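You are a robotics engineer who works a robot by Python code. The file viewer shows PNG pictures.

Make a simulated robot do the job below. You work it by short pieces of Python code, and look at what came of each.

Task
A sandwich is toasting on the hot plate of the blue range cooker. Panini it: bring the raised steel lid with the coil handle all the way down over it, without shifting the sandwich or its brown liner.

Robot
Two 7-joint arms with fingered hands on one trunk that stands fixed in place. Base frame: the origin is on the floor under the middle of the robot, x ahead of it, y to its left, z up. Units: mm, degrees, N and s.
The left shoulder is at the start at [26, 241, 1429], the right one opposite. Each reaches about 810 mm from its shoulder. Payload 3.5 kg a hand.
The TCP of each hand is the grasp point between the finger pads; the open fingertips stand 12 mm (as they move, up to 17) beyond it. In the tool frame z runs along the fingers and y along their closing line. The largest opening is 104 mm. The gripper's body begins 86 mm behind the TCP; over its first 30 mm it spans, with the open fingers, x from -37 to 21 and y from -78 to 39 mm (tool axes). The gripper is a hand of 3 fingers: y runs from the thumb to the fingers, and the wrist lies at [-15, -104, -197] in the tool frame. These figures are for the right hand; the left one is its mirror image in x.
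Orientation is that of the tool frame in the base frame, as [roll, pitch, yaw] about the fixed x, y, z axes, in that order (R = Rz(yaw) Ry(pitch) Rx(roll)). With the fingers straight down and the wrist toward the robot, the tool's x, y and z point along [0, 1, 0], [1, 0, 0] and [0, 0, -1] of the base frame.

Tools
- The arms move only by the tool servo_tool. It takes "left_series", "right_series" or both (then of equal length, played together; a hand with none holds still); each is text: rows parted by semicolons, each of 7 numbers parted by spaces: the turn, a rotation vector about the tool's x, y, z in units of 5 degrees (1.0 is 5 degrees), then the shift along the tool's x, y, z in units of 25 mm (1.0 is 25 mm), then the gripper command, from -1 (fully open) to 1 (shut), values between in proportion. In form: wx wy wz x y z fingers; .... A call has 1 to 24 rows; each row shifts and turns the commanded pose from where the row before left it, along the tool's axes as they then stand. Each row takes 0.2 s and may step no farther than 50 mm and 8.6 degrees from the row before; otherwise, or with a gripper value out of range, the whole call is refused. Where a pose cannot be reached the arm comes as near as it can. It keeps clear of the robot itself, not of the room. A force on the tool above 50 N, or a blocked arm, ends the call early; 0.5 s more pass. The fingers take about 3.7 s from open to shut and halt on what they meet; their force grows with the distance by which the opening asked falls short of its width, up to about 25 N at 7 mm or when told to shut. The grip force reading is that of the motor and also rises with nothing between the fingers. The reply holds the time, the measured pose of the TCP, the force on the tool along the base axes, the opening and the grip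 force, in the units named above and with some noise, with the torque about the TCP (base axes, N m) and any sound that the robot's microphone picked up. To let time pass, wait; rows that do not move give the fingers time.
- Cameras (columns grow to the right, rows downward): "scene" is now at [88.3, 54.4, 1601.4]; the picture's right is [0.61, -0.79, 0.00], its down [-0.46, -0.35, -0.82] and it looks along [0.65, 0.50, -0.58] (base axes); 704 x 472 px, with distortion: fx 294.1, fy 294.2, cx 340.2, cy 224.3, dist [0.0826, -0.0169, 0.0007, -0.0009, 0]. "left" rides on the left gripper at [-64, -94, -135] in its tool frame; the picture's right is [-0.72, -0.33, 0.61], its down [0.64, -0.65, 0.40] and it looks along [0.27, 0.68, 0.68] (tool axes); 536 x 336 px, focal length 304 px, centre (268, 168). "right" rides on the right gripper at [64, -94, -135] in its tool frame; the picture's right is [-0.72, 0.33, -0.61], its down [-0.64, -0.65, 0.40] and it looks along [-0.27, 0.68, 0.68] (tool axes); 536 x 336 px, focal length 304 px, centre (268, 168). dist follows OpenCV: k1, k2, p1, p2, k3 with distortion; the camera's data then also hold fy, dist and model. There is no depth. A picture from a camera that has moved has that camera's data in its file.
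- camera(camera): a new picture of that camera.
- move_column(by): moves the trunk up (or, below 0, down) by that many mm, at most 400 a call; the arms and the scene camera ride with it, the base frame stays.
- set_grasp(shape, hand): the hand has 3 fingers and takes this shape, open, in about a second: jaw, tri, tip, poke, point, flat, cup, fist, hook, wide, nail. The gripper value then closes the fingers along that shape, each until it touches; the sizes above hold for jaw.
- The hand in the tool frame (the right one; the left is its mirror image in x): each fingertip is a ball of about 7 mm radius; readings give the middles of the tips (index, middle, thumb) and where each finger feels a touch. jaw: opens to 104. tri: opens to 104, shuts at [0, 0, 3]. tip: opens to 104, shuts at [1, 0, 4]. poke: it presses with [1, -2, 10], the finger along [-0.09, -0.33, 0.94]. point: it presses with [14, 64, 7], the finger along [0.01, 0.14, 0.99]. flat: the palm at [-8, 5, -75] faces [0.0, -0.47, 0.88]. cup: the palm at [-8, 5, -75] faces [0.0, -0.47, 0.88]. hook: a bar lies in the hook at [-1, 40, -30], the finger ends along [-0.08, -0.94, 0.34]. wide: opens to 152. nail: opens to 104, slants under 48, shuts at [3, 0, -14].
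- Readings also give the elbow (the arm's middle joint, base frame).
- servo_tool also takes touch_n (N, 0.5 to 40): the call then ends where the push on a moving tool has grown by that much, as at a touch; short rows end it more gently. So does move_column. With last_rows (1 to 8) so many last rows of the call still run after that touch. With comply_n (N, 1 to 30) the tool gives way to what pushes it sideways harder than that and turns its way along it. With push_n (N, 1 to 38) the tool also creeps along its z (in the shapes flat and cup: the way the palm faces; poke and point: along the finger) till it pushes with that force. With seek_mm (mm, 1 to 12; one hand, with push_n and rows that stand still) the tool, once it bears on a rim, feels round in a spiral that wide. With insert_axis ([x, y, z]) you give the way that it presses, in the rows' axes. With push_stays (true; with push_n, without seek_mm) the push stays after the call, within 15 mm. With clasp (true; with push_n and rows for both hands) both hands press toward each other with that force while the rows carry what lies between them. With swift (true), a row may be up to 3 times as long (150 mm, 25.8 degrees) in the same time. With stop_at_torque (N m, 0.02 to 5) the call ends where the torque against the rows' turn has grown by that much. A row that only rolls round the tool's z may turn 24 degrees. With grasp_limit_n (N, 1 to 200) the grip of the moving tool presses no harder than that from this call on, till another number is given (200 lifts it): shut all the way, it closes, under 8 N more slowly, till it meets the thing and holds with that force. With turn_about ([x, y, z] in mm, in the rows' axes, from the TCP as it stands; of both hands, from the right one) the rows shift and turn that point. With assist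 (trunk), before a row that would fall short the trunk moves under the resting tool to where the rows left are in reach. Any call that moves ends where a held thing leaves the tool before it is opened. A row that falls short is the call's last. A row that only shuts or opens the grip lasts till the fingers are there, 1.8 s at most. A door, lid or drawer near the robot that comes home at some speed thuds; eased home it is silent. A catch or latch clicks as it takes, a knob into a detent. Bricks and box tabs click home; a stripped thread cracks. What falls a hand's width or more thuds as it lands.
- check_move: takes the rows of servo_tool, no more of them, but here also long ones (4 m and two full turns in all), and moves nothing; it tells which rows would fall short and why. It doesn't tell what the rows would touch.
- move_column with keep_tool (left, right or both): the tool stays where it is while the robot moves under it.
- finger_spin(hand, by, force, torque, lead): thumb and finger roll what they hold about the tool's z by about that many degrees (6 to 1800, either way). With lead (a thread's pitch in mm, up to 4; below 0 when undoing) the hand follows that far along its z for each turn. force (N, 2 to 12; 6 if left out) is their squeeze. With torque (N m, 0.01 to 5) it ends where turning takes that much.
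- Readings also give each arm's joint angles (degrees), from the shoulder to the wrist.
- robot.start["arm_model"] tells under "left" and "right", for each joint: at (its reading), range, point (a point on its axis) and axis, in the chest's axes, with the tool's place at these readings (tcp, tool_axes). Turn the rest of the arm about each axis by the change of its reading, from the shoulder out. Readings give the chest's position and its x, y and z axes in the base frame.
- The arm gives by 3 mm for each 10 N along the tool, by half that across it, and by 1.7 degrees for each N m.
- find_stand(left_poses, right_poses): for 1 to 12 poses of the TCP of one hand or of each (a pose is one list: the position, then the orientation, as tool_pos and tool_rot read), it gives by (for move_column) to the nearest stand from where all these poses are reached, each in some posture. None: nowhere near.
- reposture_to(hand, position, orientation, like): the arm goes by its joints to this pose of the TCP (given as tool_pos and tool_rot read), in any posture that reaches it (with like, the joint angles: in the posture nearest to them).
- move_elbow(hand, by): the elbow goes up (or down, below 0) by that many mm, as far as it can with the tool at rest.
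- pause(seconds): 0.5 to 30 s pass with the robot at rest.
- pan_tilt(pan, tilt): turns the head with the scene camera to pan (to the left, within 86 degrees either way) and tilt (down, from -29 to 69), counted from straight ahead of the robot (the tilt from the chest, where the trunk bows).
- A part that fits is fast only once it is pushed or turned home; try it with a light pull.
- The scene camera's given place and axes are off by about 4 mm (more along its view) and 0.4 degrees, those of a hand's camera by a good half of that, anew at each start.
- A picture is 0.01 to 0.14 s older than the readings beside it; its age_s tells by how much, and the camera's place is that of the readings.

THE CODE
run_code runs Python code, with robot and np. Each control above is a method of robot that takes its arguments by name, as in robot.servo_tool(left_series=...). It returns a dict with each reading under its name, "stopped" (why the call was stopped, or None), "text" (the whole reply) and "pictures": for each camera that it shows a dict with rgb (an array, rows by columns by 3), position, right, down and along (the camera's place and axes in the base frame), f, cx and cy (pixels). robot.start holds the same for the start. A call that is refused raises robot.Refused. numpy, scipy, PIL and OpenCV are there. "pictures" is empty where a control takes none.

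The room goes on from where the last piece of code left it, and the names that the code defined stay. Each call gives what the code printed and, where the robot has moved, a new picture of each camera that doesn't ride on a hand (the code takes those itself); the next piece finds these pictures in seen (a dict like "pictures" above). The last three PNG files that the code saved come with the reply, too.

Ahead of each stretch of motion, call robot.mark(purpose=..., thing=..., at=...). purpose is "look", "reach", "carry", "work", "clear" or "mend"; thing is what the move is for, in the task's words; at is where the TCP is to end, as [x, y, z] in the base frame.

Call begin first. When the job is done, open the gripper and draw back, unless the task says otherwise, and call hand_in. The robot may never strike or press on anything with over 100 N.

Request:
begin()

```text
The code runs in /workdir/runs/start0.
t: 0.0
left_tool_pos: [233.3, 256.2, 1651.7]
left_tool_rot: [179.9, 0.1, 90.1]
left_contact_force: [-0.4, 0.7, -0.7]
left_moment: [0.01, 0.0, 0.02]
left_grip_width: 103.7
left_grip_force: 0.0
left_shape: jaw
left_fingertips: [[-6.5, 58.2, 3.1], [11.1, 59.1, 3.6], [-0.5, -59.2, 2.4]]
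left_joint angles: [16.7, 139.3, 46.1, 95.2, 136.5, -97.0, 37.5]
left_elbow: [-21.1, 419.6, 1667.3]
right_tool_pos: [345.3, 20.5, 1675.6]
right_tool_rot: [179.8, -0.1, 90.0]
right_contact_force: [0.5, -1.1, 0.5]
right_moment: [-0.02, -0.01, 0.0]
right_grip_width: 103.9
right_grip_force: 0.0
right_shape: jaw
right_fingertips: [[6.3, 57.8, 2.9], [-10.7, 59.0, 4.3], [0.0, -58.9, 2.5]]
right_joint angles: [146.8, -4.5, -70.9, 48.8, 93.4, -115.2, 57.3]
right_elbow: [185.2, -189.3, 1679.2]
trunk travel left (down, up): [-523.0, 231.0]
chest position: [5.7, 0.0, 1429.6]
chest axes: [[0.9999, 0.0004, -0.0171], [-0.0004, 1.0, 0.0], [0.0171, 0.0, 0.9999]]
head pan, tilt: [37.7, 35.3]
at 0 s; pictures: scene
```

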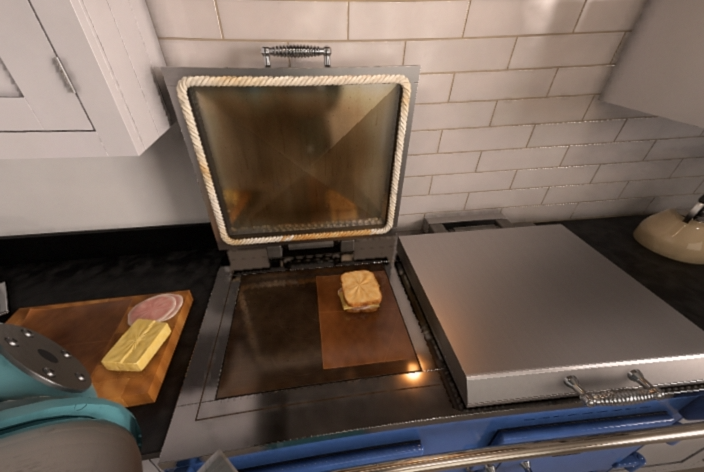

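```python
from PIL import Image
import cv2, json
print(robot.start.keys())
print(json.dumps(robot.start['arm_model'], default=lambda o: np.asarray(o).tolist()))
P={}
for c in ['scene','left','right']:
    r=robot.camera(camera=c)
    P[c]=r['pictures'][c]
    print(c,{k:v for k,v in P[c].items() if k!='rgb'})
    im=Image.fromarray(np.asarray(P[c]['rgb']).astype(np.uint8))
    im.resize((im.width*2,im.height*2),Image.LANCZOS).save(f'{c}0.png')
```

```text
dict_keys(['stopped', 'text', 't', 'left_tool_pos', 'left_tool_rot', 'left_contact_force', 'left_moment', 'left_grip_width', 'left_grip_force', 'left_shape', 'left_fingertips', 'left_joint angles', 'left_elbow', 'right_tool_pos', 'right_tool_rot', 'right_contact_force', 'right_moment', 'right_grip_width', 'right_grip_force', 'right_shape', 'right_fingertips', 'right_joint angles', 'right_elbow', 'trunk travel left (down, up)', 'chest position', 'chest axes', 'head pan, tilt', 'pictures', 'arm_model'])
{"left": {"at": [16.71, 139.3, 46.13, 95.18, 136.51, -96.97, 37.53], "range": [[-66.0, 170.0], [-23.0, 147.0], [-147.0, 147.0], [2.0, 144.0], [-164.0, 164.0], [-115.0, 115.0], [-172.0, 172.0]], "point": [[20.0, 173.5, 0.0], [20.0, 240.5, 0.0], [0.3, 299.5, 65.7], [-30.6, 421.5, 237.6], [13.2, 385.0, 311.9], [116.6, 270.8, 422.0], [150.5, 270.8, 378.6]], "axis": [[0.0, -1.0, 0.0], [0.9577, 0.0, 0.2876], [0.218, -0.6521, -0.7261], [0.8204, 0.5254, -0.2256], [-0.5461, 0.6031, -0.5814], [-0.4786, -0.7942, -0.3743], [-0.6161, 0.0001, 0.7876]], "slides": [false, false, false, false, false, false, false], "tcp": [224.6, 255.7, 226.7], "tool_axes": [[-0.0016, 1.0, -0.0013], [0.9998, 0.0016, 0.0181], [0.0181, -0.0013, -0.9998]]}, "right": {"at": [146.78, -4.5, -70.9, 48.83, 93.4, -115.17, 57.3], "range": [[-66.0, 170.0], [-23.0, 147.0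], [-147.0, 147.0], [2.0, 144.0], [-164.0, 164.0], [-115.0, 115.0], [-172.0, 172.0]], "point": [[20.0, -173.5, 0.0], [20.0, -240.5, 0.0], [69.4, -233.4, 75.5], [175.7, -189.8, 254.9], [204.4, -138.1, 327.5], [227.7, 5.9, 448.1], [261.6, 6.0, 404.8]], "axis": [[0.0, -1.0, 0.0], [0.8366, 0.0, -0.5479], [0.5462, 0.0784, 0.834], [-0.7765, -0.3261, 0.5392], [0.1229, 0.7608, 0.6373], [0.663, -0.5408, 0.5177], [0.6161, 0.0013, -0.7876]], "slides": [false, false, false, false, false, false, false], "tcp": [335.6, 21.3, 252.8], "tool_axes": [[-0.0002, 1.0, 0.0014], [0.9998, 0.0002, 0.018], [0.018, 0.0014, -0.9998]]}}
scene {'position': array([  88.3,   54.4, 1601.4]), 'right': array([ 0.6117, -0.7911,  0.    ]), 'down': array([-0.457 , -0.3533, -0.8163]), 'along': array([ 0.6458,  0.4993, -0.5776]), 'f': 294.1, 'cx': 340.2, 'cy': 224.3, 'fy': 294.2, 'dist': array([ 0.0826, -0.0169,  0.0007, -0.0009,  0.    ]), 'model': 'radial', 'age_s': 0.097}
left {'position': array([ 140.4,  191.6, 1787. ]), 'right': array([-0.3233, -0.7217, -0.6121]), 'down': array([-0.6541,  0.6378, -0.4065]), 'along': array([ 0.6839,  0.269 , -0.6783]), 'f': 304.3, 'cx': 268.0, 'cy': 168.0, 'age_s': 0.091}
right {'position': array([ 251.6,   85.6, 1811. ]), 'right': array([ 0.3264, -0.719 ,  0.6135]), 'down': array([-0.6508, -0.6416, -0.4058]), 'along': array([ 0.6854, -0.2668, -0.6774]), 'f': 304.3, 'cx': 268.0, 'cy': 168.0, 'age_s': 0.09}
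at 0 s; pictures: scene0.png, left0.png, right0.png
```

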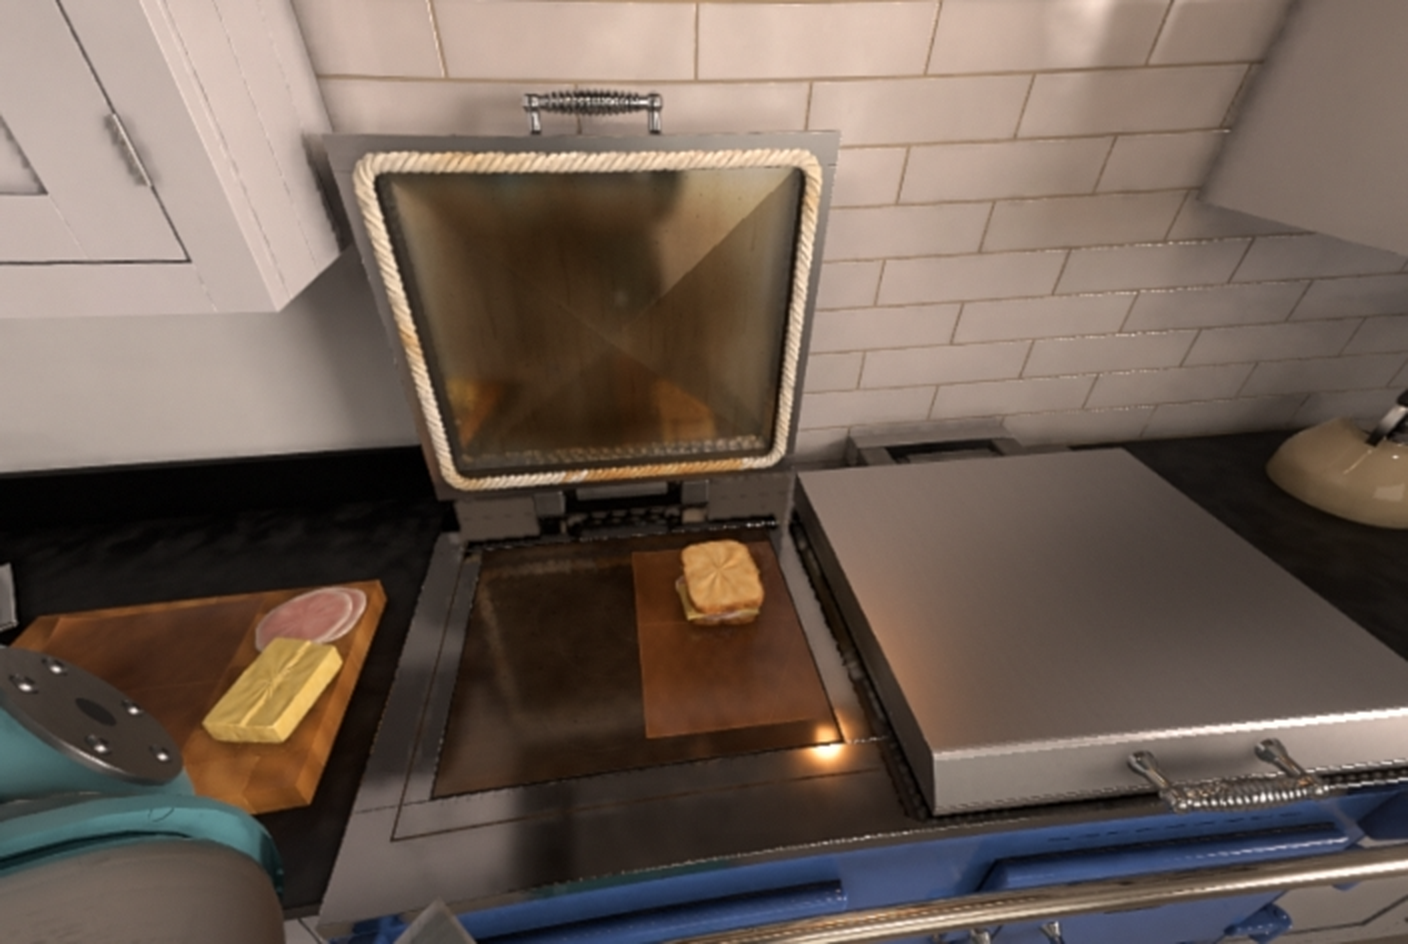

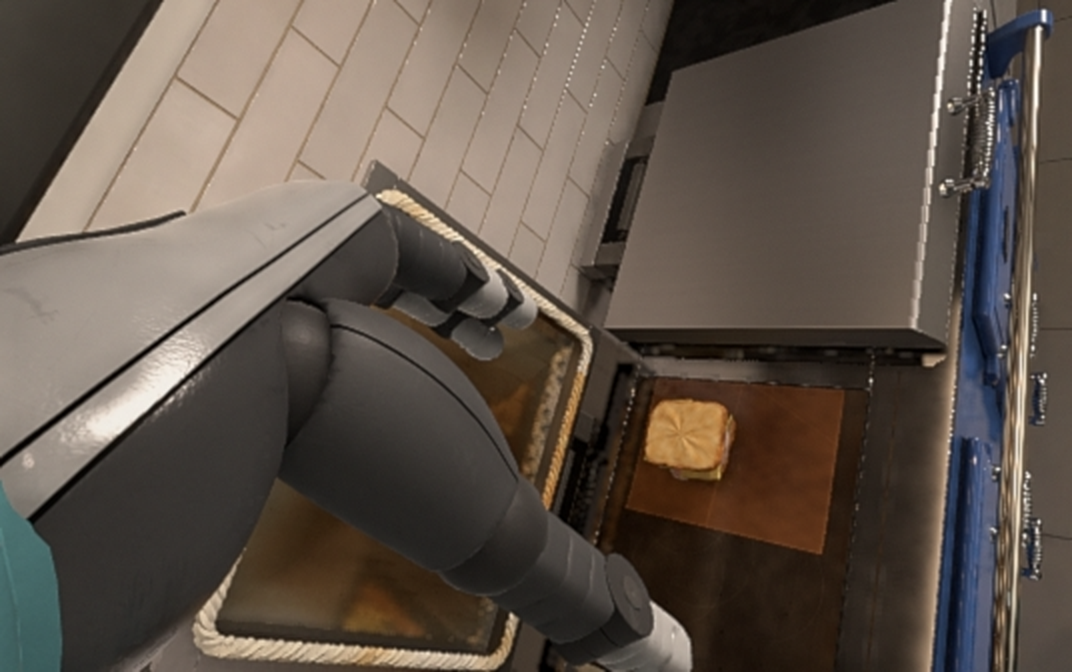

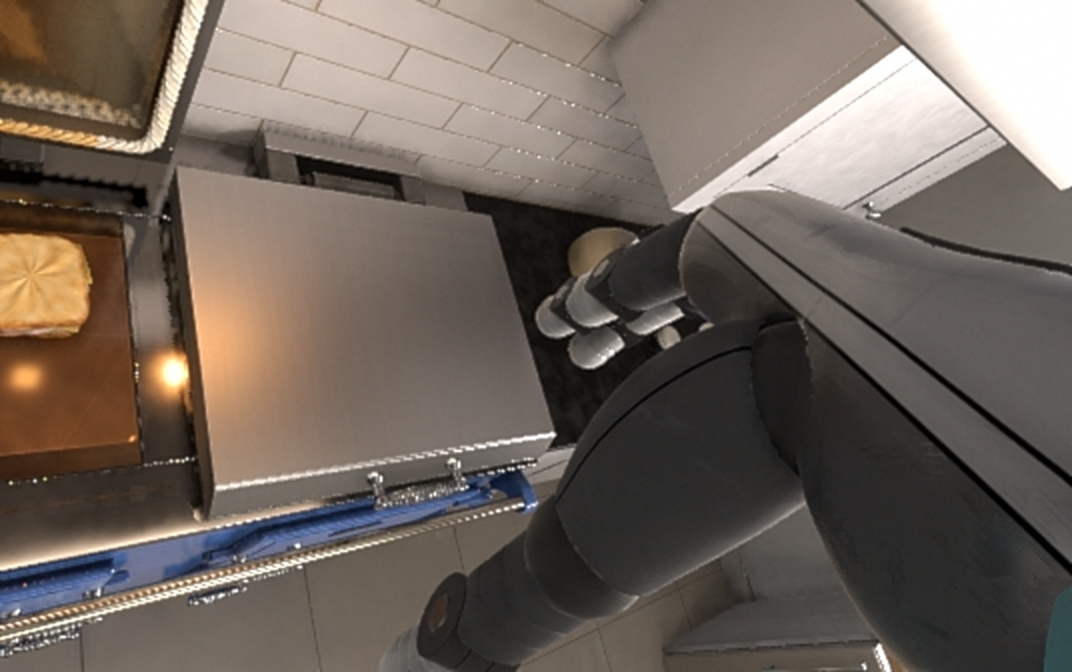

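```python
from PIL import ImageDraw
def crop(p,box,s,name,step=10,pts=None):
    im=Image.fromarray(np.asarray(p['rgb']).astype(np.uint8)).crop(box)
    im=im.resize((im.width*s,im.height*s),Image.BICUBIC)
    d=ImageDraw.Draw(im)
    for x in range((box[0]//step+1)*step,box[2],step):
        X=(x-box[0]+0.5)*s; d.line([(X,0),(X,8)],fill=(0,255,0)); d.text((X-8,10),str(x),fill=(0,255,0))
        for y in range((box[1]//step+1)*step,box[3],step):
            Y=(y-box[1]+0.5)*s; d.point([(X,Y),(X+1,Y),(X,Y+1),(X-1,Y),(X,Y-1)],fill=(0,255,0))
    for y in range((box[1]//step+1)*step,box[3],step):
        Y=(y-box[1]+0.5)*s; d.line([(0,Y),(8,Y)],fill=(0,255,0)); d.text((10,Y-5),str(y),fill=(0,255,0))
    if pts is not None:
        for u,v in pts:
            X=(u-box[0]+0.5)*s;Y=(v-box[1]+0.5)*s
            d.ellipse([X-3,Y-3,X+3,Y+3],outline=(255,0,0))
    im.save(name)
def avg(c,n=6):
    L=[robot.camera(camera=c)['pictures'][c] for i in range(n)]
    p=dict(L[0]); p['rgb']=np.mean([np.asarray(l['rgb'],float) for l in L],0)
    for k in ['position','right','down','along']: p[k]=np.mean([l[k] for l in L],0)
    return p
P={c:avg(c) for c in ['scene','left','right']}
crop(P['scene'],(150,30,430,100),5,'a.png')
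crop(P['scene'],(380,200,704,420),4,'b.png',step=20)
crop(P['scene'],(200,210,420,320),6,'c.png')
```

```text
at 0 s; pictures: a.png, b.png, c.png
```

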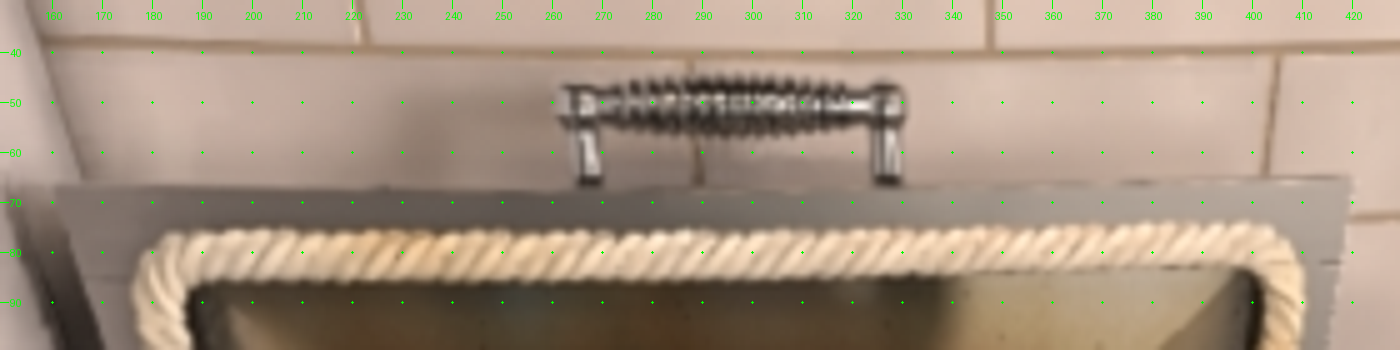

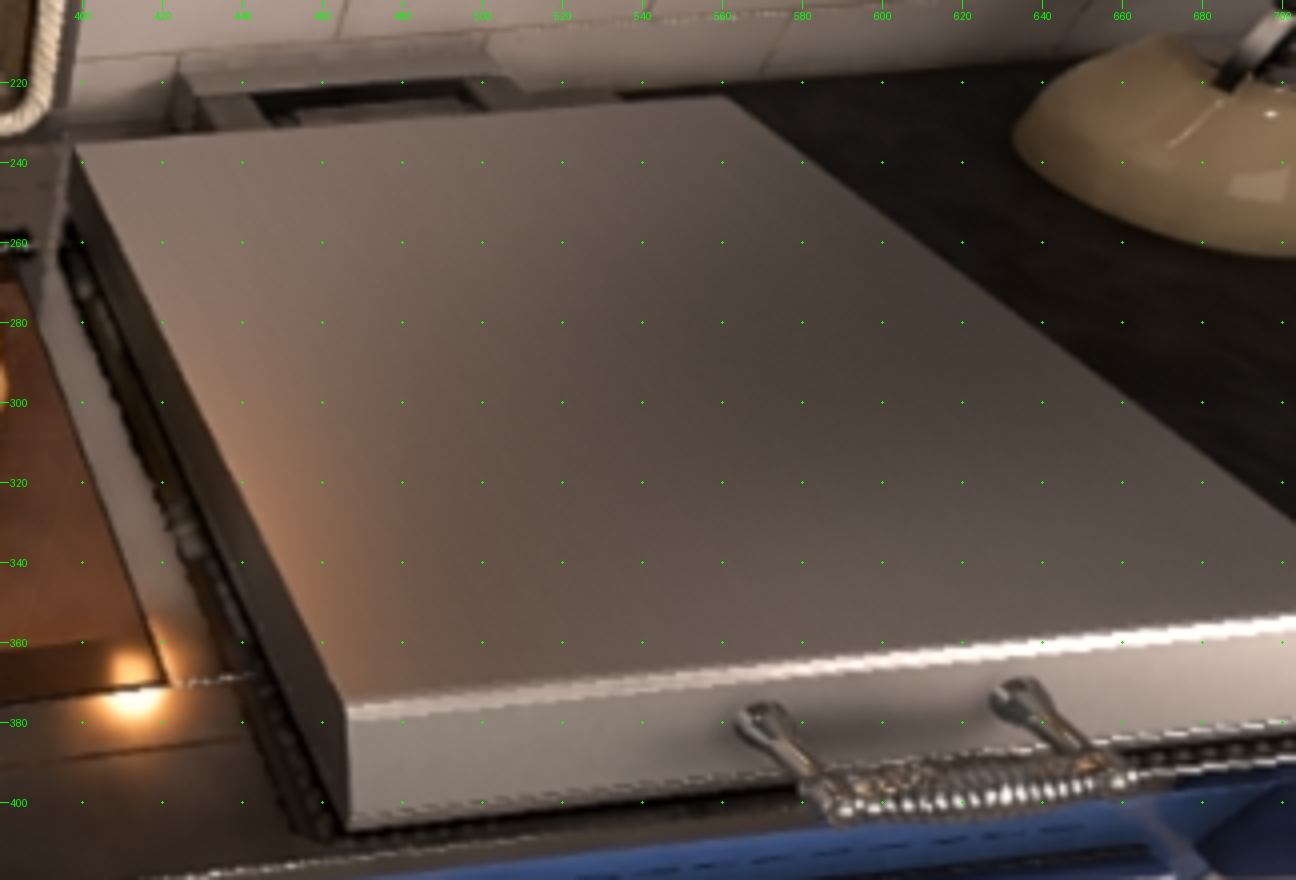

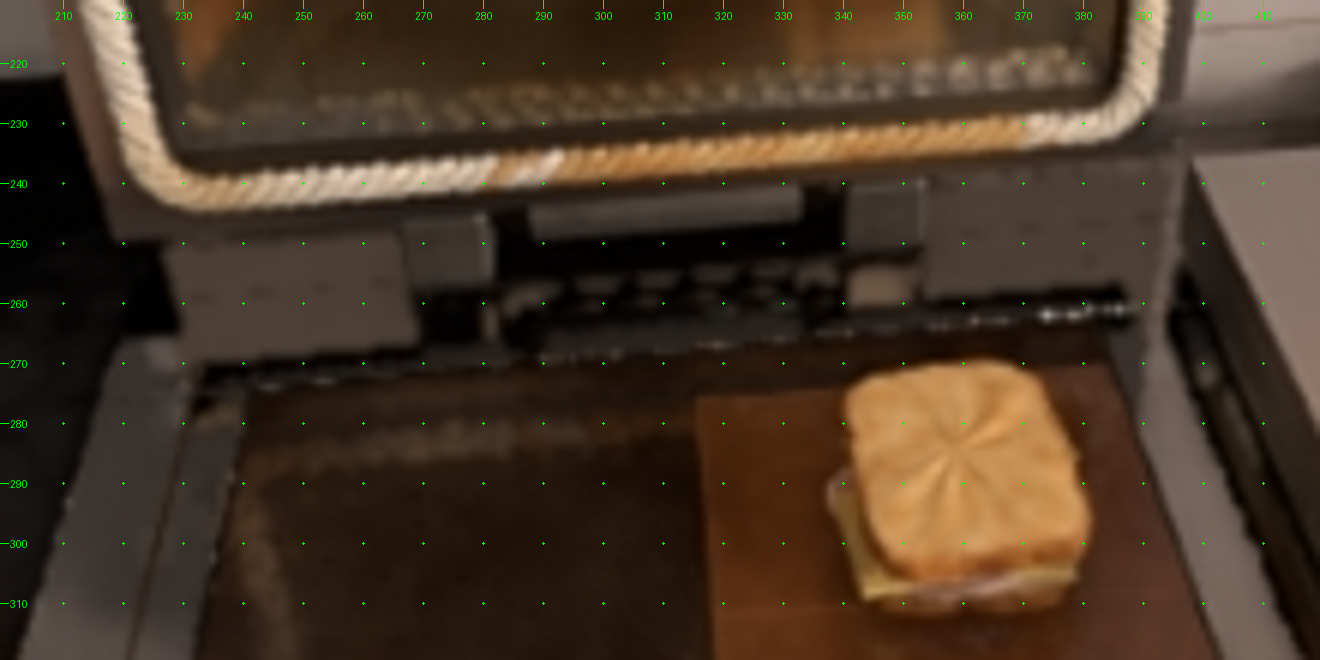

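```python
def bright(p,g=0.65):
    q=dict(p); q['rgb']=255*(np.asarray(p['rgb'],float)/255)**g; return q
crop(bright(P['left']),(280,0,536,300),4,'a.png',step=20)
crop(bright(P['right']),(0,0,300,290),4,'b.png',step=20)
crop(bright(P['left']),(80,60,340,336),4,'c.png',step=20)
```

```text
at 0 s; pictures: a.png, b.png, c.png
```

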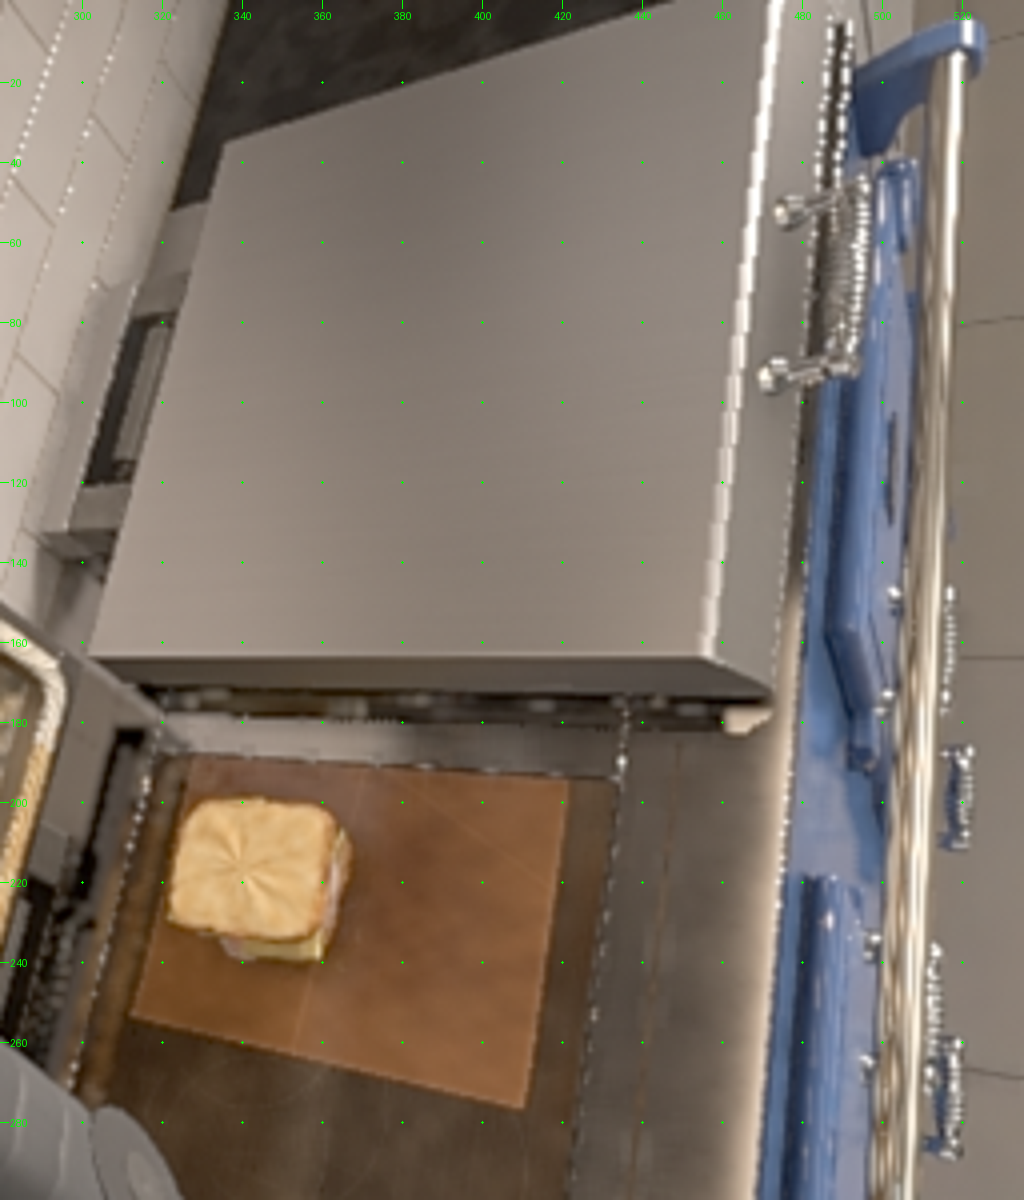

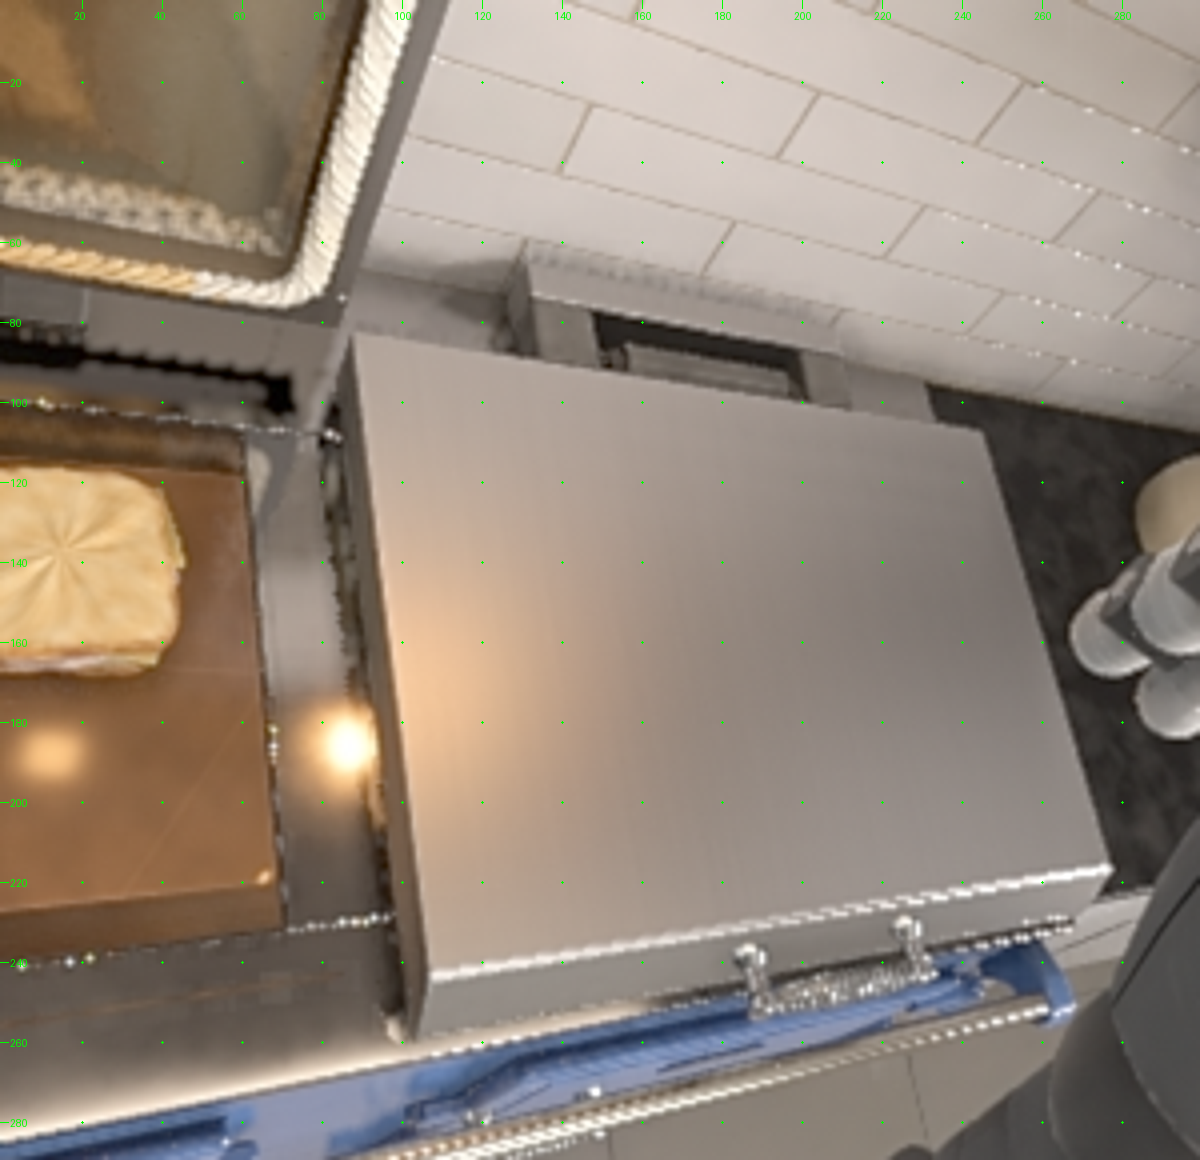

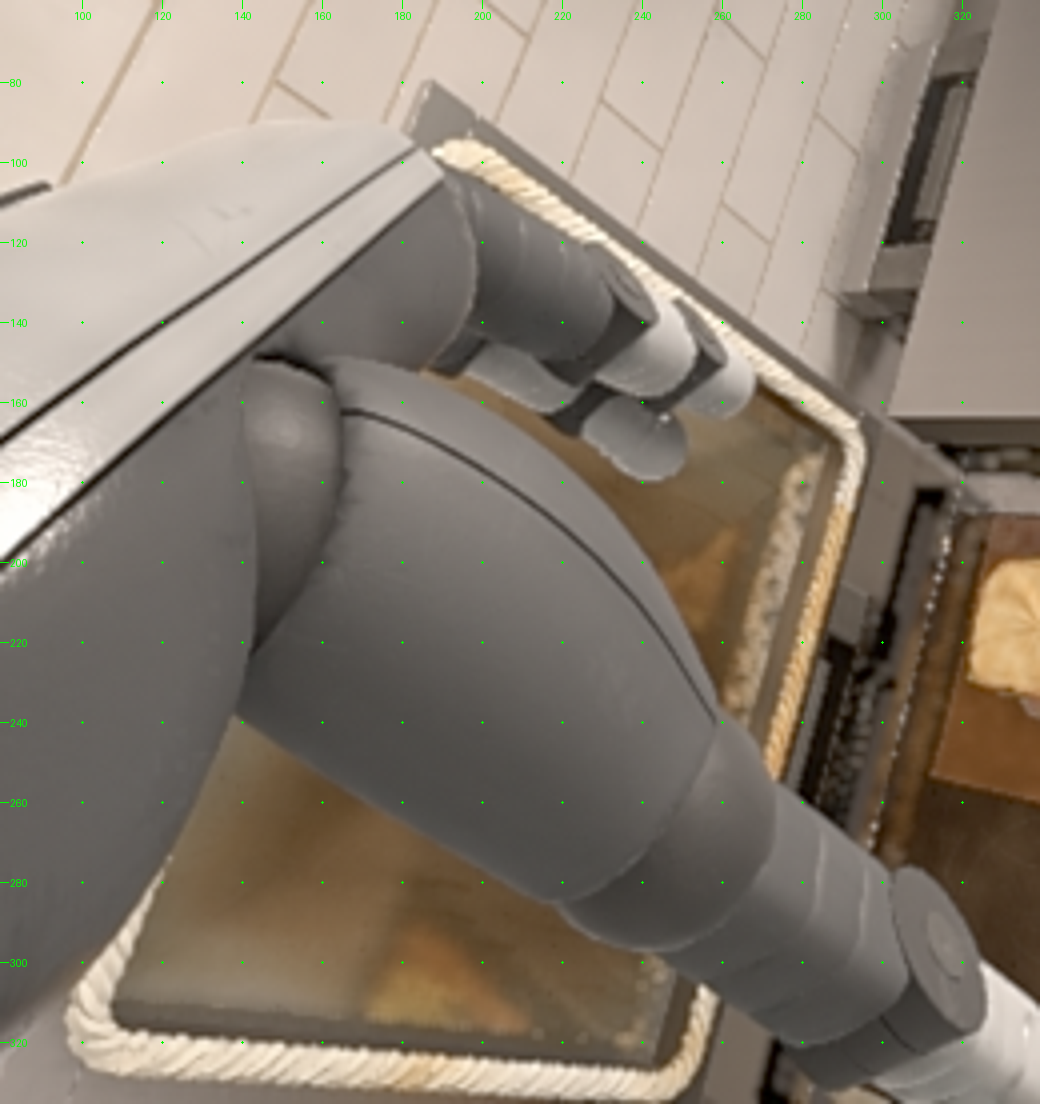

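```python
np.set_printoptions(precision=1,suppress=True,linewidth=160)
def axes(p):
    M=np.array([p['right'],p['down'],p['along']],float).T
    U,_,Vt=np.linalg.svd(M); return U@Vt
def KK(p): return np.array([[p['f'],0,p['cx']],[0,p.get('fy',p['f']),p['cy']],[0,0,1.]])
def ray(p,uv):
    n=cv2.undistortPoints(np.array([[uv]],float),KK(p),np.asarray(p.get('dist',np.zeros(5)),float))[0,0]
    d=axes(p)@np.array([n[0],n[1],1]); return np.asarray(p['position'],float),d/np.linalg.norm(d)
def proj(p,X):
    X=np.atleast_2d(np.asarray(X,float)); Y=(X-p['position'])@axes(p)
    uv,_=cv2.projectPoints(Y,np.zeros(3),np.zeros(3),KK(p),np.asarray(p.get('dist',np.zeros(5)),float)); return uv[:,0]
def tri(obs):
    A=np.zeros((3,3));b=np.zeros(3)
    for p,uv in obs:
        o,d=ray(p,uv);M=np.eye(3)-np.outer(d,d);A+=M;b+=M@o
    X=np.linalg.solve(A,b); return X,[np.round(proj(p,X)[0]-uv,1) for p,uv in obs]
def onplane(p,uv,n,c):
    o,d=ray(p,uv);n=np.asarray(n,float);return o+d*(c-n@o)/(n@d)
S,L,Rr=P['scene'],P['left'],P['right']
pts={
'lid2_BL_top':[(S,(397.8,236)),(L,(301.5,163)),(Rr,(88,83.3))],
'lid2_BR_top':[(S,(561,223.3)),(L,(335.5,35.5)),(Rr,(245,107.3))],
'lid2_FL_top':[(S,(466,377.5)),(L,(456,163.3)),(Rr,(106.7,243.2))],
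'lid2_FL_bot':[(S,(467,407)),(L,(472.3,173)),(Rr,(103,259.5))],
'h2_Lbase':[(S,(569.5,380)),(L,(472.5,93)),(Rr,(187,238.7))],
'h2_Rbase':[(S,(633.5,374.5)),(L,(476.7,52.3)),(Rr,(226,231.7))],
'h2_Lend':[(S,(587.5,399.5)),(L,(490,90.3)),(Rr,(189.5,250.3))],
'h2_Rend':[(S,(657,392.5)),(L,(493.3,46.5)),(Rr,(230,241.5))],
'liner_FR':[(S,(415,358.5)),(L,(421.5,194.7)),(Rr,(68,220))],
'liner_FL':[(S,(323,368.7)),(L,(410.3,276.5))],
'liner_BL':[(S,(315.5,275.7)),(L,(312.5,253.3))],
'sand':[(S,(358.7,285)),(L,(340,217)),(Rr,(14.5,136.3))],
'lid_TR':[(S,(419.5,65.2)),(L,(187,79.5))],
'inner_TL':[(S,(187.7,87)),(L,(107.5,314))],
'inner_BL':[(S,(229,238.5)),(L,(248,325.5))],
'inner_BR':[(S,(386,227.5)),(L,(289,168)),(Rr,(72.5,68.5))],
'blk_FL':[(S,(428,223)),(L,(296,132)),(Rr,(132,73.5))],
}
X={}
for k,o in pts.items():
    X[k],e=tri(o); print(k,X[k],e)
```

```text
lid2_BL_top [857.1 389.8 977.8] [array([ 1.4, -0.4]), array([0.1, 1.3]), array([-0.3, -0.4])]
lid2_BR_top [1288.9  -25.1  969.2] [array([ 0. , -0.1]), array([0.3, 0.3]), array([ 0.2, -0.2])]
lid2_FL_top [521.7  49.2 966.6] [array([ 1. , -1.3]), array([0.2, 2.1]), array([1.1, 0.3])]
lid2_FL_bot [505.2  27.6 898.8] [array([ 0.6, -1.3]), array([0.7, 1.7]), array([ 1. , -0.2])]
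h2_Lbase [ 665.8 -121.4  950. ] [array([ 1.4, -0.7]), array([0.7, 1.7]), array([ 0.5, -0.6])]
h2_Rbase [ 769.1 -223.6  945.6] [array([ 0.9, -0.7]), array([0.6, 1.4]), array([ 0.5, -0.4])]
h2_Lend [ 638.4 -148.7  953.7] [array([-0.3, -1.4]), array([0.2, 1.4]), array([1. , 0.3])]
h2_Rend [ 744.7 -253.4  951.4] [array([-0.8, -1.4]), array([0.1, 1.4]), array([1.1, 0.4])]
liner_FR [539.3 160.9 894.3] [array([ 1.5, -1.1]), array([0.3, 2.1]), array([0.7, 0. ])]
liner_FL [373.  320.1 907. ] [array([ 2.1, -1.1]), array([0.4, 2.2])]
liner_BL [582.5 531.2 917.7] [array([ 1.5, -0.6]), array([0.1, 1.6])]
sand [615.7 386.8 940.9] [array([ 1.3, -0.6]), array([-0.5,  1.4]), array([0.2, 0.8])]
lid_TR [ 836.8  393.4 1497.6] [array([ 0.9, -0.5]), array([-0.1,  0.9])]
inner_TL [ 455.2  755.8 1462.5] [array([ 1.8, -0.3]), array([-0.3,  2.1])]
inner_BL [ 458.   765.9 1036.1] [array([ 2.3, -0.9]), array([0.1, 2.7])]
inner_BR [ 845.   431.8 1006.4] [array([ 1.6, -1.3]), array([0.7, 2.7]), array([ 1.1, -0.3])]
blk_FL [1010.1  346.   966.7] [array([ 1.3, -0.3]), array([-0. ,  1.1]), array([-0.2, -0.2])]
at 0 s; pictures: none, as the robot has not moved
```

```python
crop(bright(P['left']),(440,30,520,190),7,'a.png',step=10)
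crop(bright(P['right']),(90,200,290,270),7,'b.png',step=10)
crop(bright(P['scene'],0.5),(140,50,440,470),3,'c.png',step=20)
```

```text
at 0 s; pictures: a.png, b.png, c.png
```

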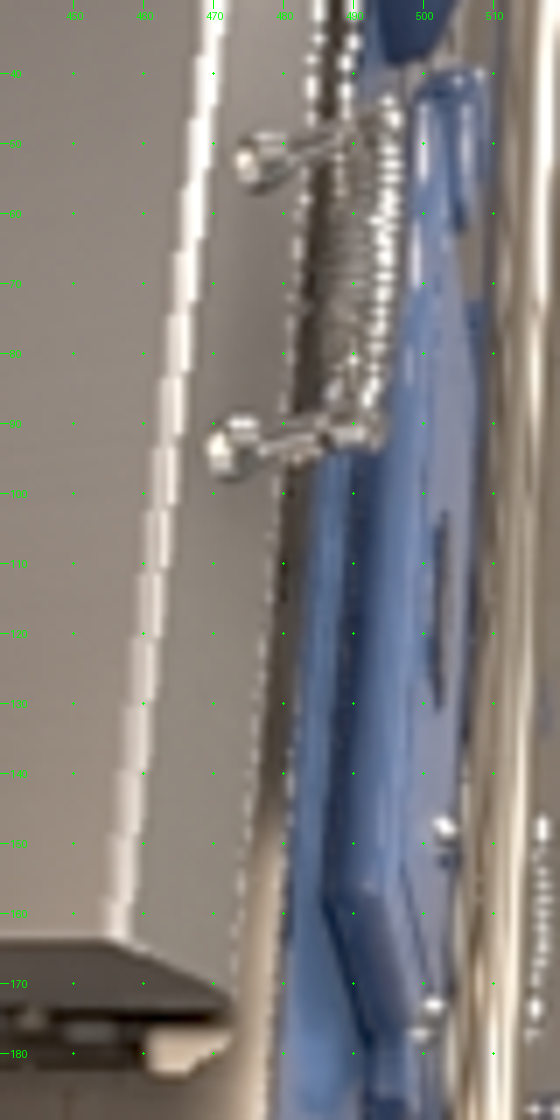

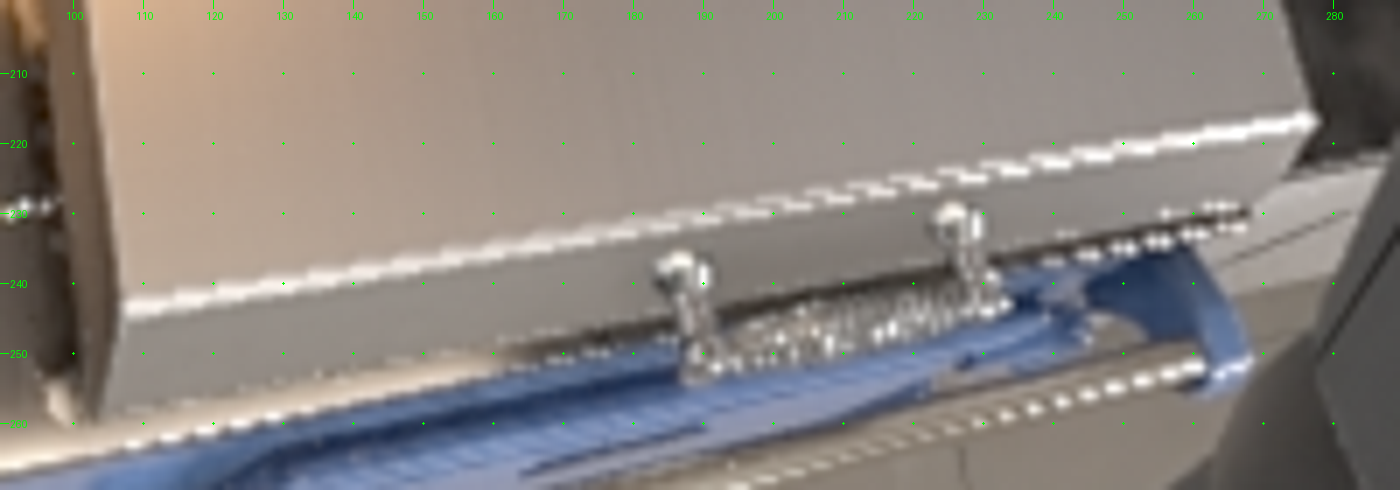

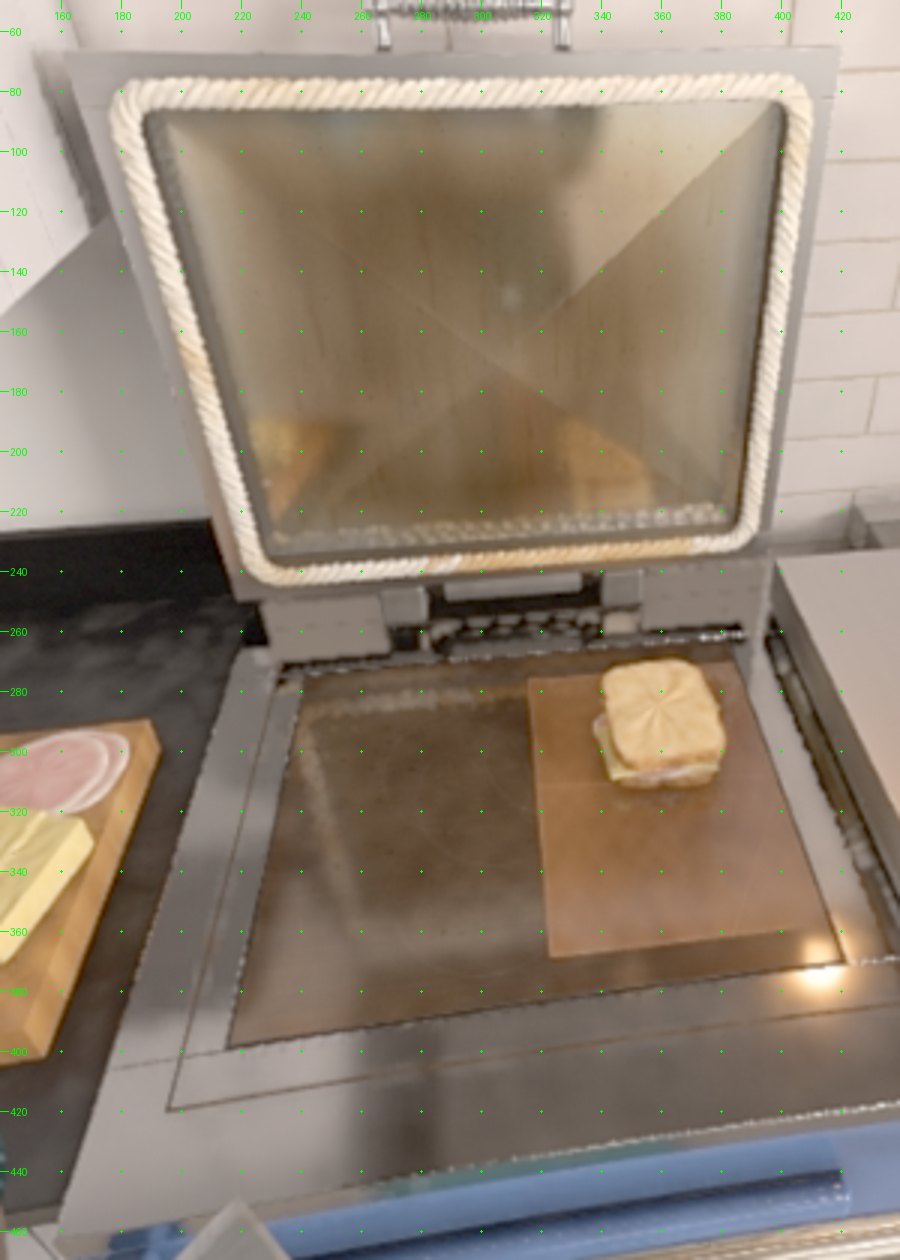

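```python
from scipy.optimize import least_squares
from scipy.spatial.transform import Rotation as Rot
names=['psi','u2','W','vF','vB','zT','zB','z0','hs','vh','zh','zb','u1','vt','zt','ang','lu0','lu1','lv0','lv1','su','sv','sz','pu0','pu1','pv0','ku','kv','kz']
x0=dict(psi=45,u2=335,W=600,vF=400,vB=885,zT=970,zB=900,z0=900,hs=73,vh=350,zh=950,zb=950,u1=315,vt=870,zt=1497,ang=90,lu0=37,lu1=270,lv0=490,lv1=790,su=160,sv=710,sz=940,pu0=-230,pu1=270,pv0=460,ku=470,kv=960,kz=967)
def W3(q,u,v,z):
    a=np.radians(q['psi']); return np.array([np.sin(a)*u+np.cos(a)*v,-np.cos(a)*u+np.sin(a)*v,z])
def model(q):
    D=q['vB']-q['vF'];a=np.radians(q['ang']);uc2=q['u2']+q['W']/2;uc1=q['u1']-q['W']/2
    er=np.array([-np.cos(a),np.sin(a)]);en=np.array([np.sin(a),np.cos(a)]) # lid outward, lid up-normal in (v,z)
    T=np.array([q['vt'],q['zt']]);B=T-D*er
    H=T+er*(q['vF']-q['vh'])+en*(q['zh']-q['zB'])
    O=[
    ((q['u2'],q['vB'],q['zT']),dict(S=(397.8,236),L=(301.5,163),R=(88,83.3)),.7),
    ((q['u2']+q['W'],q['vB'],q['zT']),dict(S=(561,223.3),L=(335.5,35.5),R=(245,107.3)),.7),
    ((q['u2'],q['vF']+2,q['zT']-2),dict(S=(466,377.5),L=(456,163.8),R=(106.7,243.6)),.7),
    ((q['u2']+q['W'],q['vF']+2,q['zT']-2),dict(R=(277.5,216.5)),.7),
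    ((q['u2'],q['vF'],q['zB']),dict(S=(467,407),L=(472.3,172.7),R=(103.3,259.5)),1),
    ((uc2-q['hs'],q['vF']-4,q['zb']),dict(S=(569.5,380),L=(472.5,93.3),R=(187,238.7)),1),
    ((uc2+q['hs'],q['vF']-4,q['zb']),dict(S=(633.5,374.5),L=(476.7,52.3),R=(226,231.7)),1),
    ((uc2-q['hs'],q['vh'],q['zh']),dict(S=(587.5,399.5),L=(490,91),R=(189.7,251)),1.2),
    ((uc2+q['hs'],q['vh'],q['zh']),dict(S=(657,392.5),L=(493.3,47),R=(230,241.5)),1.2),
    ((q['lu1'],q['lv0'],q['z0']),dict(S=(415,358.5),L=(421.5,194.7),R=(68,220)),1),
    ((q['lu0'],q['lv0'],q['z0']),dict(S=(322.7,368.7),L=(410.3,276.5)),1),
    ((q['lu0'],q['lv1'],q['z0']),dict(S=(315.5,275.7),L=(312.5,253.3)),1),
    ((q['su'],q['sv'],q['sz']),dict(S=(358.7,285),L=(340,217),R=(14.5,136.3)),.7),
    ((q['pu0'],q['pv0'],q['z0']),dict(S=(215.5,398.9)),.7),
    ((q['pu1'],q['pv0'],q['z0']),dict(S=(421.5,370.7),L=(434.5,194.3),R=(71,232)),1),
    ((q['ku'],q['kv'],q['kz']),dict(S=(428,223),L=(296,132),R=(132,73.5)),1.2),
    ((q['u1'],T[0],T[1]),dict(S=(419.5,65.0),L=(187,79.5)),.7),
    ((q['u1']-q['W'],T[0],T[1]),dict(S=(160.5,66.5)),.7),
    ((q['u1']-q['W'],B[0],B[1]),dict(S=(218.5,250)),1),
    ((q['u1'],B[0],B[1]),dict(S=(396,236),R=(84,81),L=(300,165)),1.5),
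    ((uc1-q['hs'],H[0],H[1]),dict(S=(265.8,50.5)),1),
    ((uc1+q['hs'],H[0],H[1]),dict(S=(326.5,50.5)),1),
    ]
    return O,B,T,H
cams=dict(S=S,L=L,R=Rr)
def adj(p,d):
    q=dict(p);Rm=Rot.from_rotvec(np.radians(d[3:])).as_matrix()
    q['position']=p['position']+d[:3]
    for k in ['right','down','along']: q[k]=Rm@p[k]
    return q
def res(x,show=False):
    q=dict(zip(names,x));d=x[len(names):].reshape(3,6)
    C={k:adj(cams[k],d[i]) for i,k in enumerate('SLR')}
    r=[]
    for pt,ob,sg in model(q)[0]:
        for k,uv in ob.items():
            e=proj(C[k],W3(q,*pt))[0]-uv; r+=list(e/sg)
            if show: print(np.array(pt),k,e)
    r+=list(d[0,:3]/4)+list(d[0,3:]/.35)+list(d[1,:3]/2.5)+list(d[1,3:]/.25)+list(d[2,:3]/2.5)+list(d[2,3:]/.25)
    return np.array(r)
sol=least_squares(res,np.r_[[x0[n] for n in names],np.zeros(18)],loss='soft_l1')
Q=dict(zip(names,sol.x));cov=np.linalg.inv(sol.jac.T@sol.jac)
print({n:(round(Q[n],1),round(np.sqrt(cov[i,i]),1)) for i,n in enumerate(names)})
print(np.round(sol.x[len(names):].reshape(3,6),2).tolist());res(sol.x,True);print(model(Q)[1:])
```

```text
{'psi': (np.float64(45.1), np.float64(0.2)), 'u2': (np.float64(321.8), np.float64(7.7)), 'W': (np.float64(565.0), np.float64(13.9)), 'vF': (np.float64(383.2), np.float64(5.7)), 'vB': (np.float64(859.8), np.float64(16.9)), 'zT': (np.float64(1007.8), np.float64(19.2)), 'zB': (np.float64(926.7), np.float64(28.0)), 'z0': (np.float64(933.8), np.float64(19.6)), 'hs': (np.float64(69.1), np.float64(1.9)), 'vh': (np.float64(341.8), np.float64(5.1)), 'zh': (np.float64(988.6), np.float64(18.9)), 'zb': (np.float64(982.0), np.float64(19.0)), 'u1': (np.float64(312.8), np.float64(8.0)), 'vt': (np.float64(862.9), np.float64(17.0)), 'zt': (np.float64(1501.5), np.float64(7.3)), 'ang': (np.float64(92.2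), np.float64(0.8)), 'lu0': (np.float64(38.9), np.float64(4.1)), 'lu1': (np.float64(258.3), np.float64(6.2)), 'lv0': (np.float64(483.6), np.float64(7.3)), 'lv1': (np.float64(780.8), np.float64(14.2)), 'su': (np.float64(159.1), np.float64(4.9)), 'sv': (np.float64(693.2), np.float64(12.5)), 'sz': (np.float64(970.0), np.float64(19.9)), 'pu0': (np.float64(-188.5), np.float64(7.7)), 'pu1': (np.float64(262.3), np.float64(6.3)), 'pv0': (np.float64(452.4), np.float64(6.7)), 'ku': (np.float64(454.3), np.float64(14.1)), 'kv': (np.float64(929.8), np.float64(24.1)), 'kz': (np.float64(999.4), np.float64(25.0))}
[[7.1, -0.31, -0.84, 0.17, -0.4, 0.08], [-0.92, 0.25, 0.51, 0.09, 0.03, -0.1], [-0.5, -0.13, -0.18, 0.06, 0.07, 0.03]]
[ 321.8  859.8 1007.8] S [ 0.4 -0.3]
[ 321.8  859.8 1007.8] L [-0.2  0. ]
[ 321.8  859.8 1007.8] R [-0.3 -1.1]
[ 886.8  859.8 1007.8] S [-0.3  0.5]
[ 886.8  859.8 1007.8] L [ 0.5 -0.4]
[ 886.8  859.8 1007.8] R [-0.2 -0. ]
[ 321.8  385.2 1005.8] S [2.9 3.8]
[ 321.8  385.2 1005.8] L [ 5.  -0.9]
[ 321.8  385.2 1005.8] R [1.2 4. ]
[ 886.8  385.2 1005.8] R [0.3 2.6]
[321.8 383.2 926.7] S [-6.4 -4.5]
[321.8 383.2 926.7] L [-4.8  2.9]
[321.8 383.2 926.7] R [-3.1 -4.1]
[535.2 379.2 982. ] S [0.2 0.5]
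[535.2 379.2 982. ] L [0.1 0.6]
[535.2 379.2 982. ] R [-0.7 -0.7]
[673.5 379.2 982. ] S [ 1.1 -0.1]
[673.5 379.2 982. ] L [-0.1  0.1]
[673.5 379.2 982. ] R [-0.1 -0.6]
[535.2 341.8 988.6] S [-0.5 -0.5]
[535.2 341.8 988.6] L [-0.4 -0.8]
[535.2 341.8 988.6] R [ 0.2 -0.7]
[673.5 341.8 988.6] S [-1.4 -0.3]
[673.5 341.8 988.6] L [-0.5  0.3]
[673.5 341.8 988.6] R [-0.2  0.6]
[258.3 483.6 933.8] S [ 0.1 -0.8]
[258.3 483.6 933.8] L [0.3 0.3]
[258.3 483.6 933.8] R [ 0.1 -0.1]
[ 38.9 483.6 933.8] S [0.2 0.1]
[ 38.9 483.6 933.8] L [0.2 0.2]
[ 38.9 780.8 933.8] S [0.2 0.4]
[ 38.9 780.8 933.8] L [-0.4  0.1]
[159.1 693.2 970. ] S [-0.1 -0. ]
[159.1 693.2 970. ] L [-0.5 -0. ]
[159.1 693.2 970. ] R [0.1 0.4]
[-188.5  452.4  933.8] S [0. 0.]
[262.3 452.4 933.8] S [ 0. -0.]
[262.3 452.4 933.8] L [0.1 0.1]
[262.3 452.4 933.8] R [ 0.  -0.2]
[454.3 929.8 999.4] S [0.5 0.1]
[454.3 929.8 999.4] L [0.1 0. ]
[454.3 929.8 999.4] R [-0.4 -0.3]
[ 312.8  862.9 1501.5] S [0.  1.2]
[ 312.8  862.9 1501.5] L [-0.1  0.1]
[-252.1  862.9 1501.5] S [0.4 1.2]
[-252.1  844.3 1025.3] S [-2.3 -1.4]
[ 312.8  844.3 1025.3] S [ 1.5 -1.6]
[ 312.8  844.3 1025.3] R [1.9 1.5]
[ 312.8  844.3 1025.3] L [ 1.6 -1.7]
[ -38.8  926.4 1540.6] S [-0.6 -5.6]
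[  99.5  926.4 1540.6] S [-1.1 -5.4]
(array([ 844.3, 1025.3]), array([ 862.9, 1501.5]), array([ 926.4, 1540.6]))
at 0 s; pictures: none, as the robot has not moved
```

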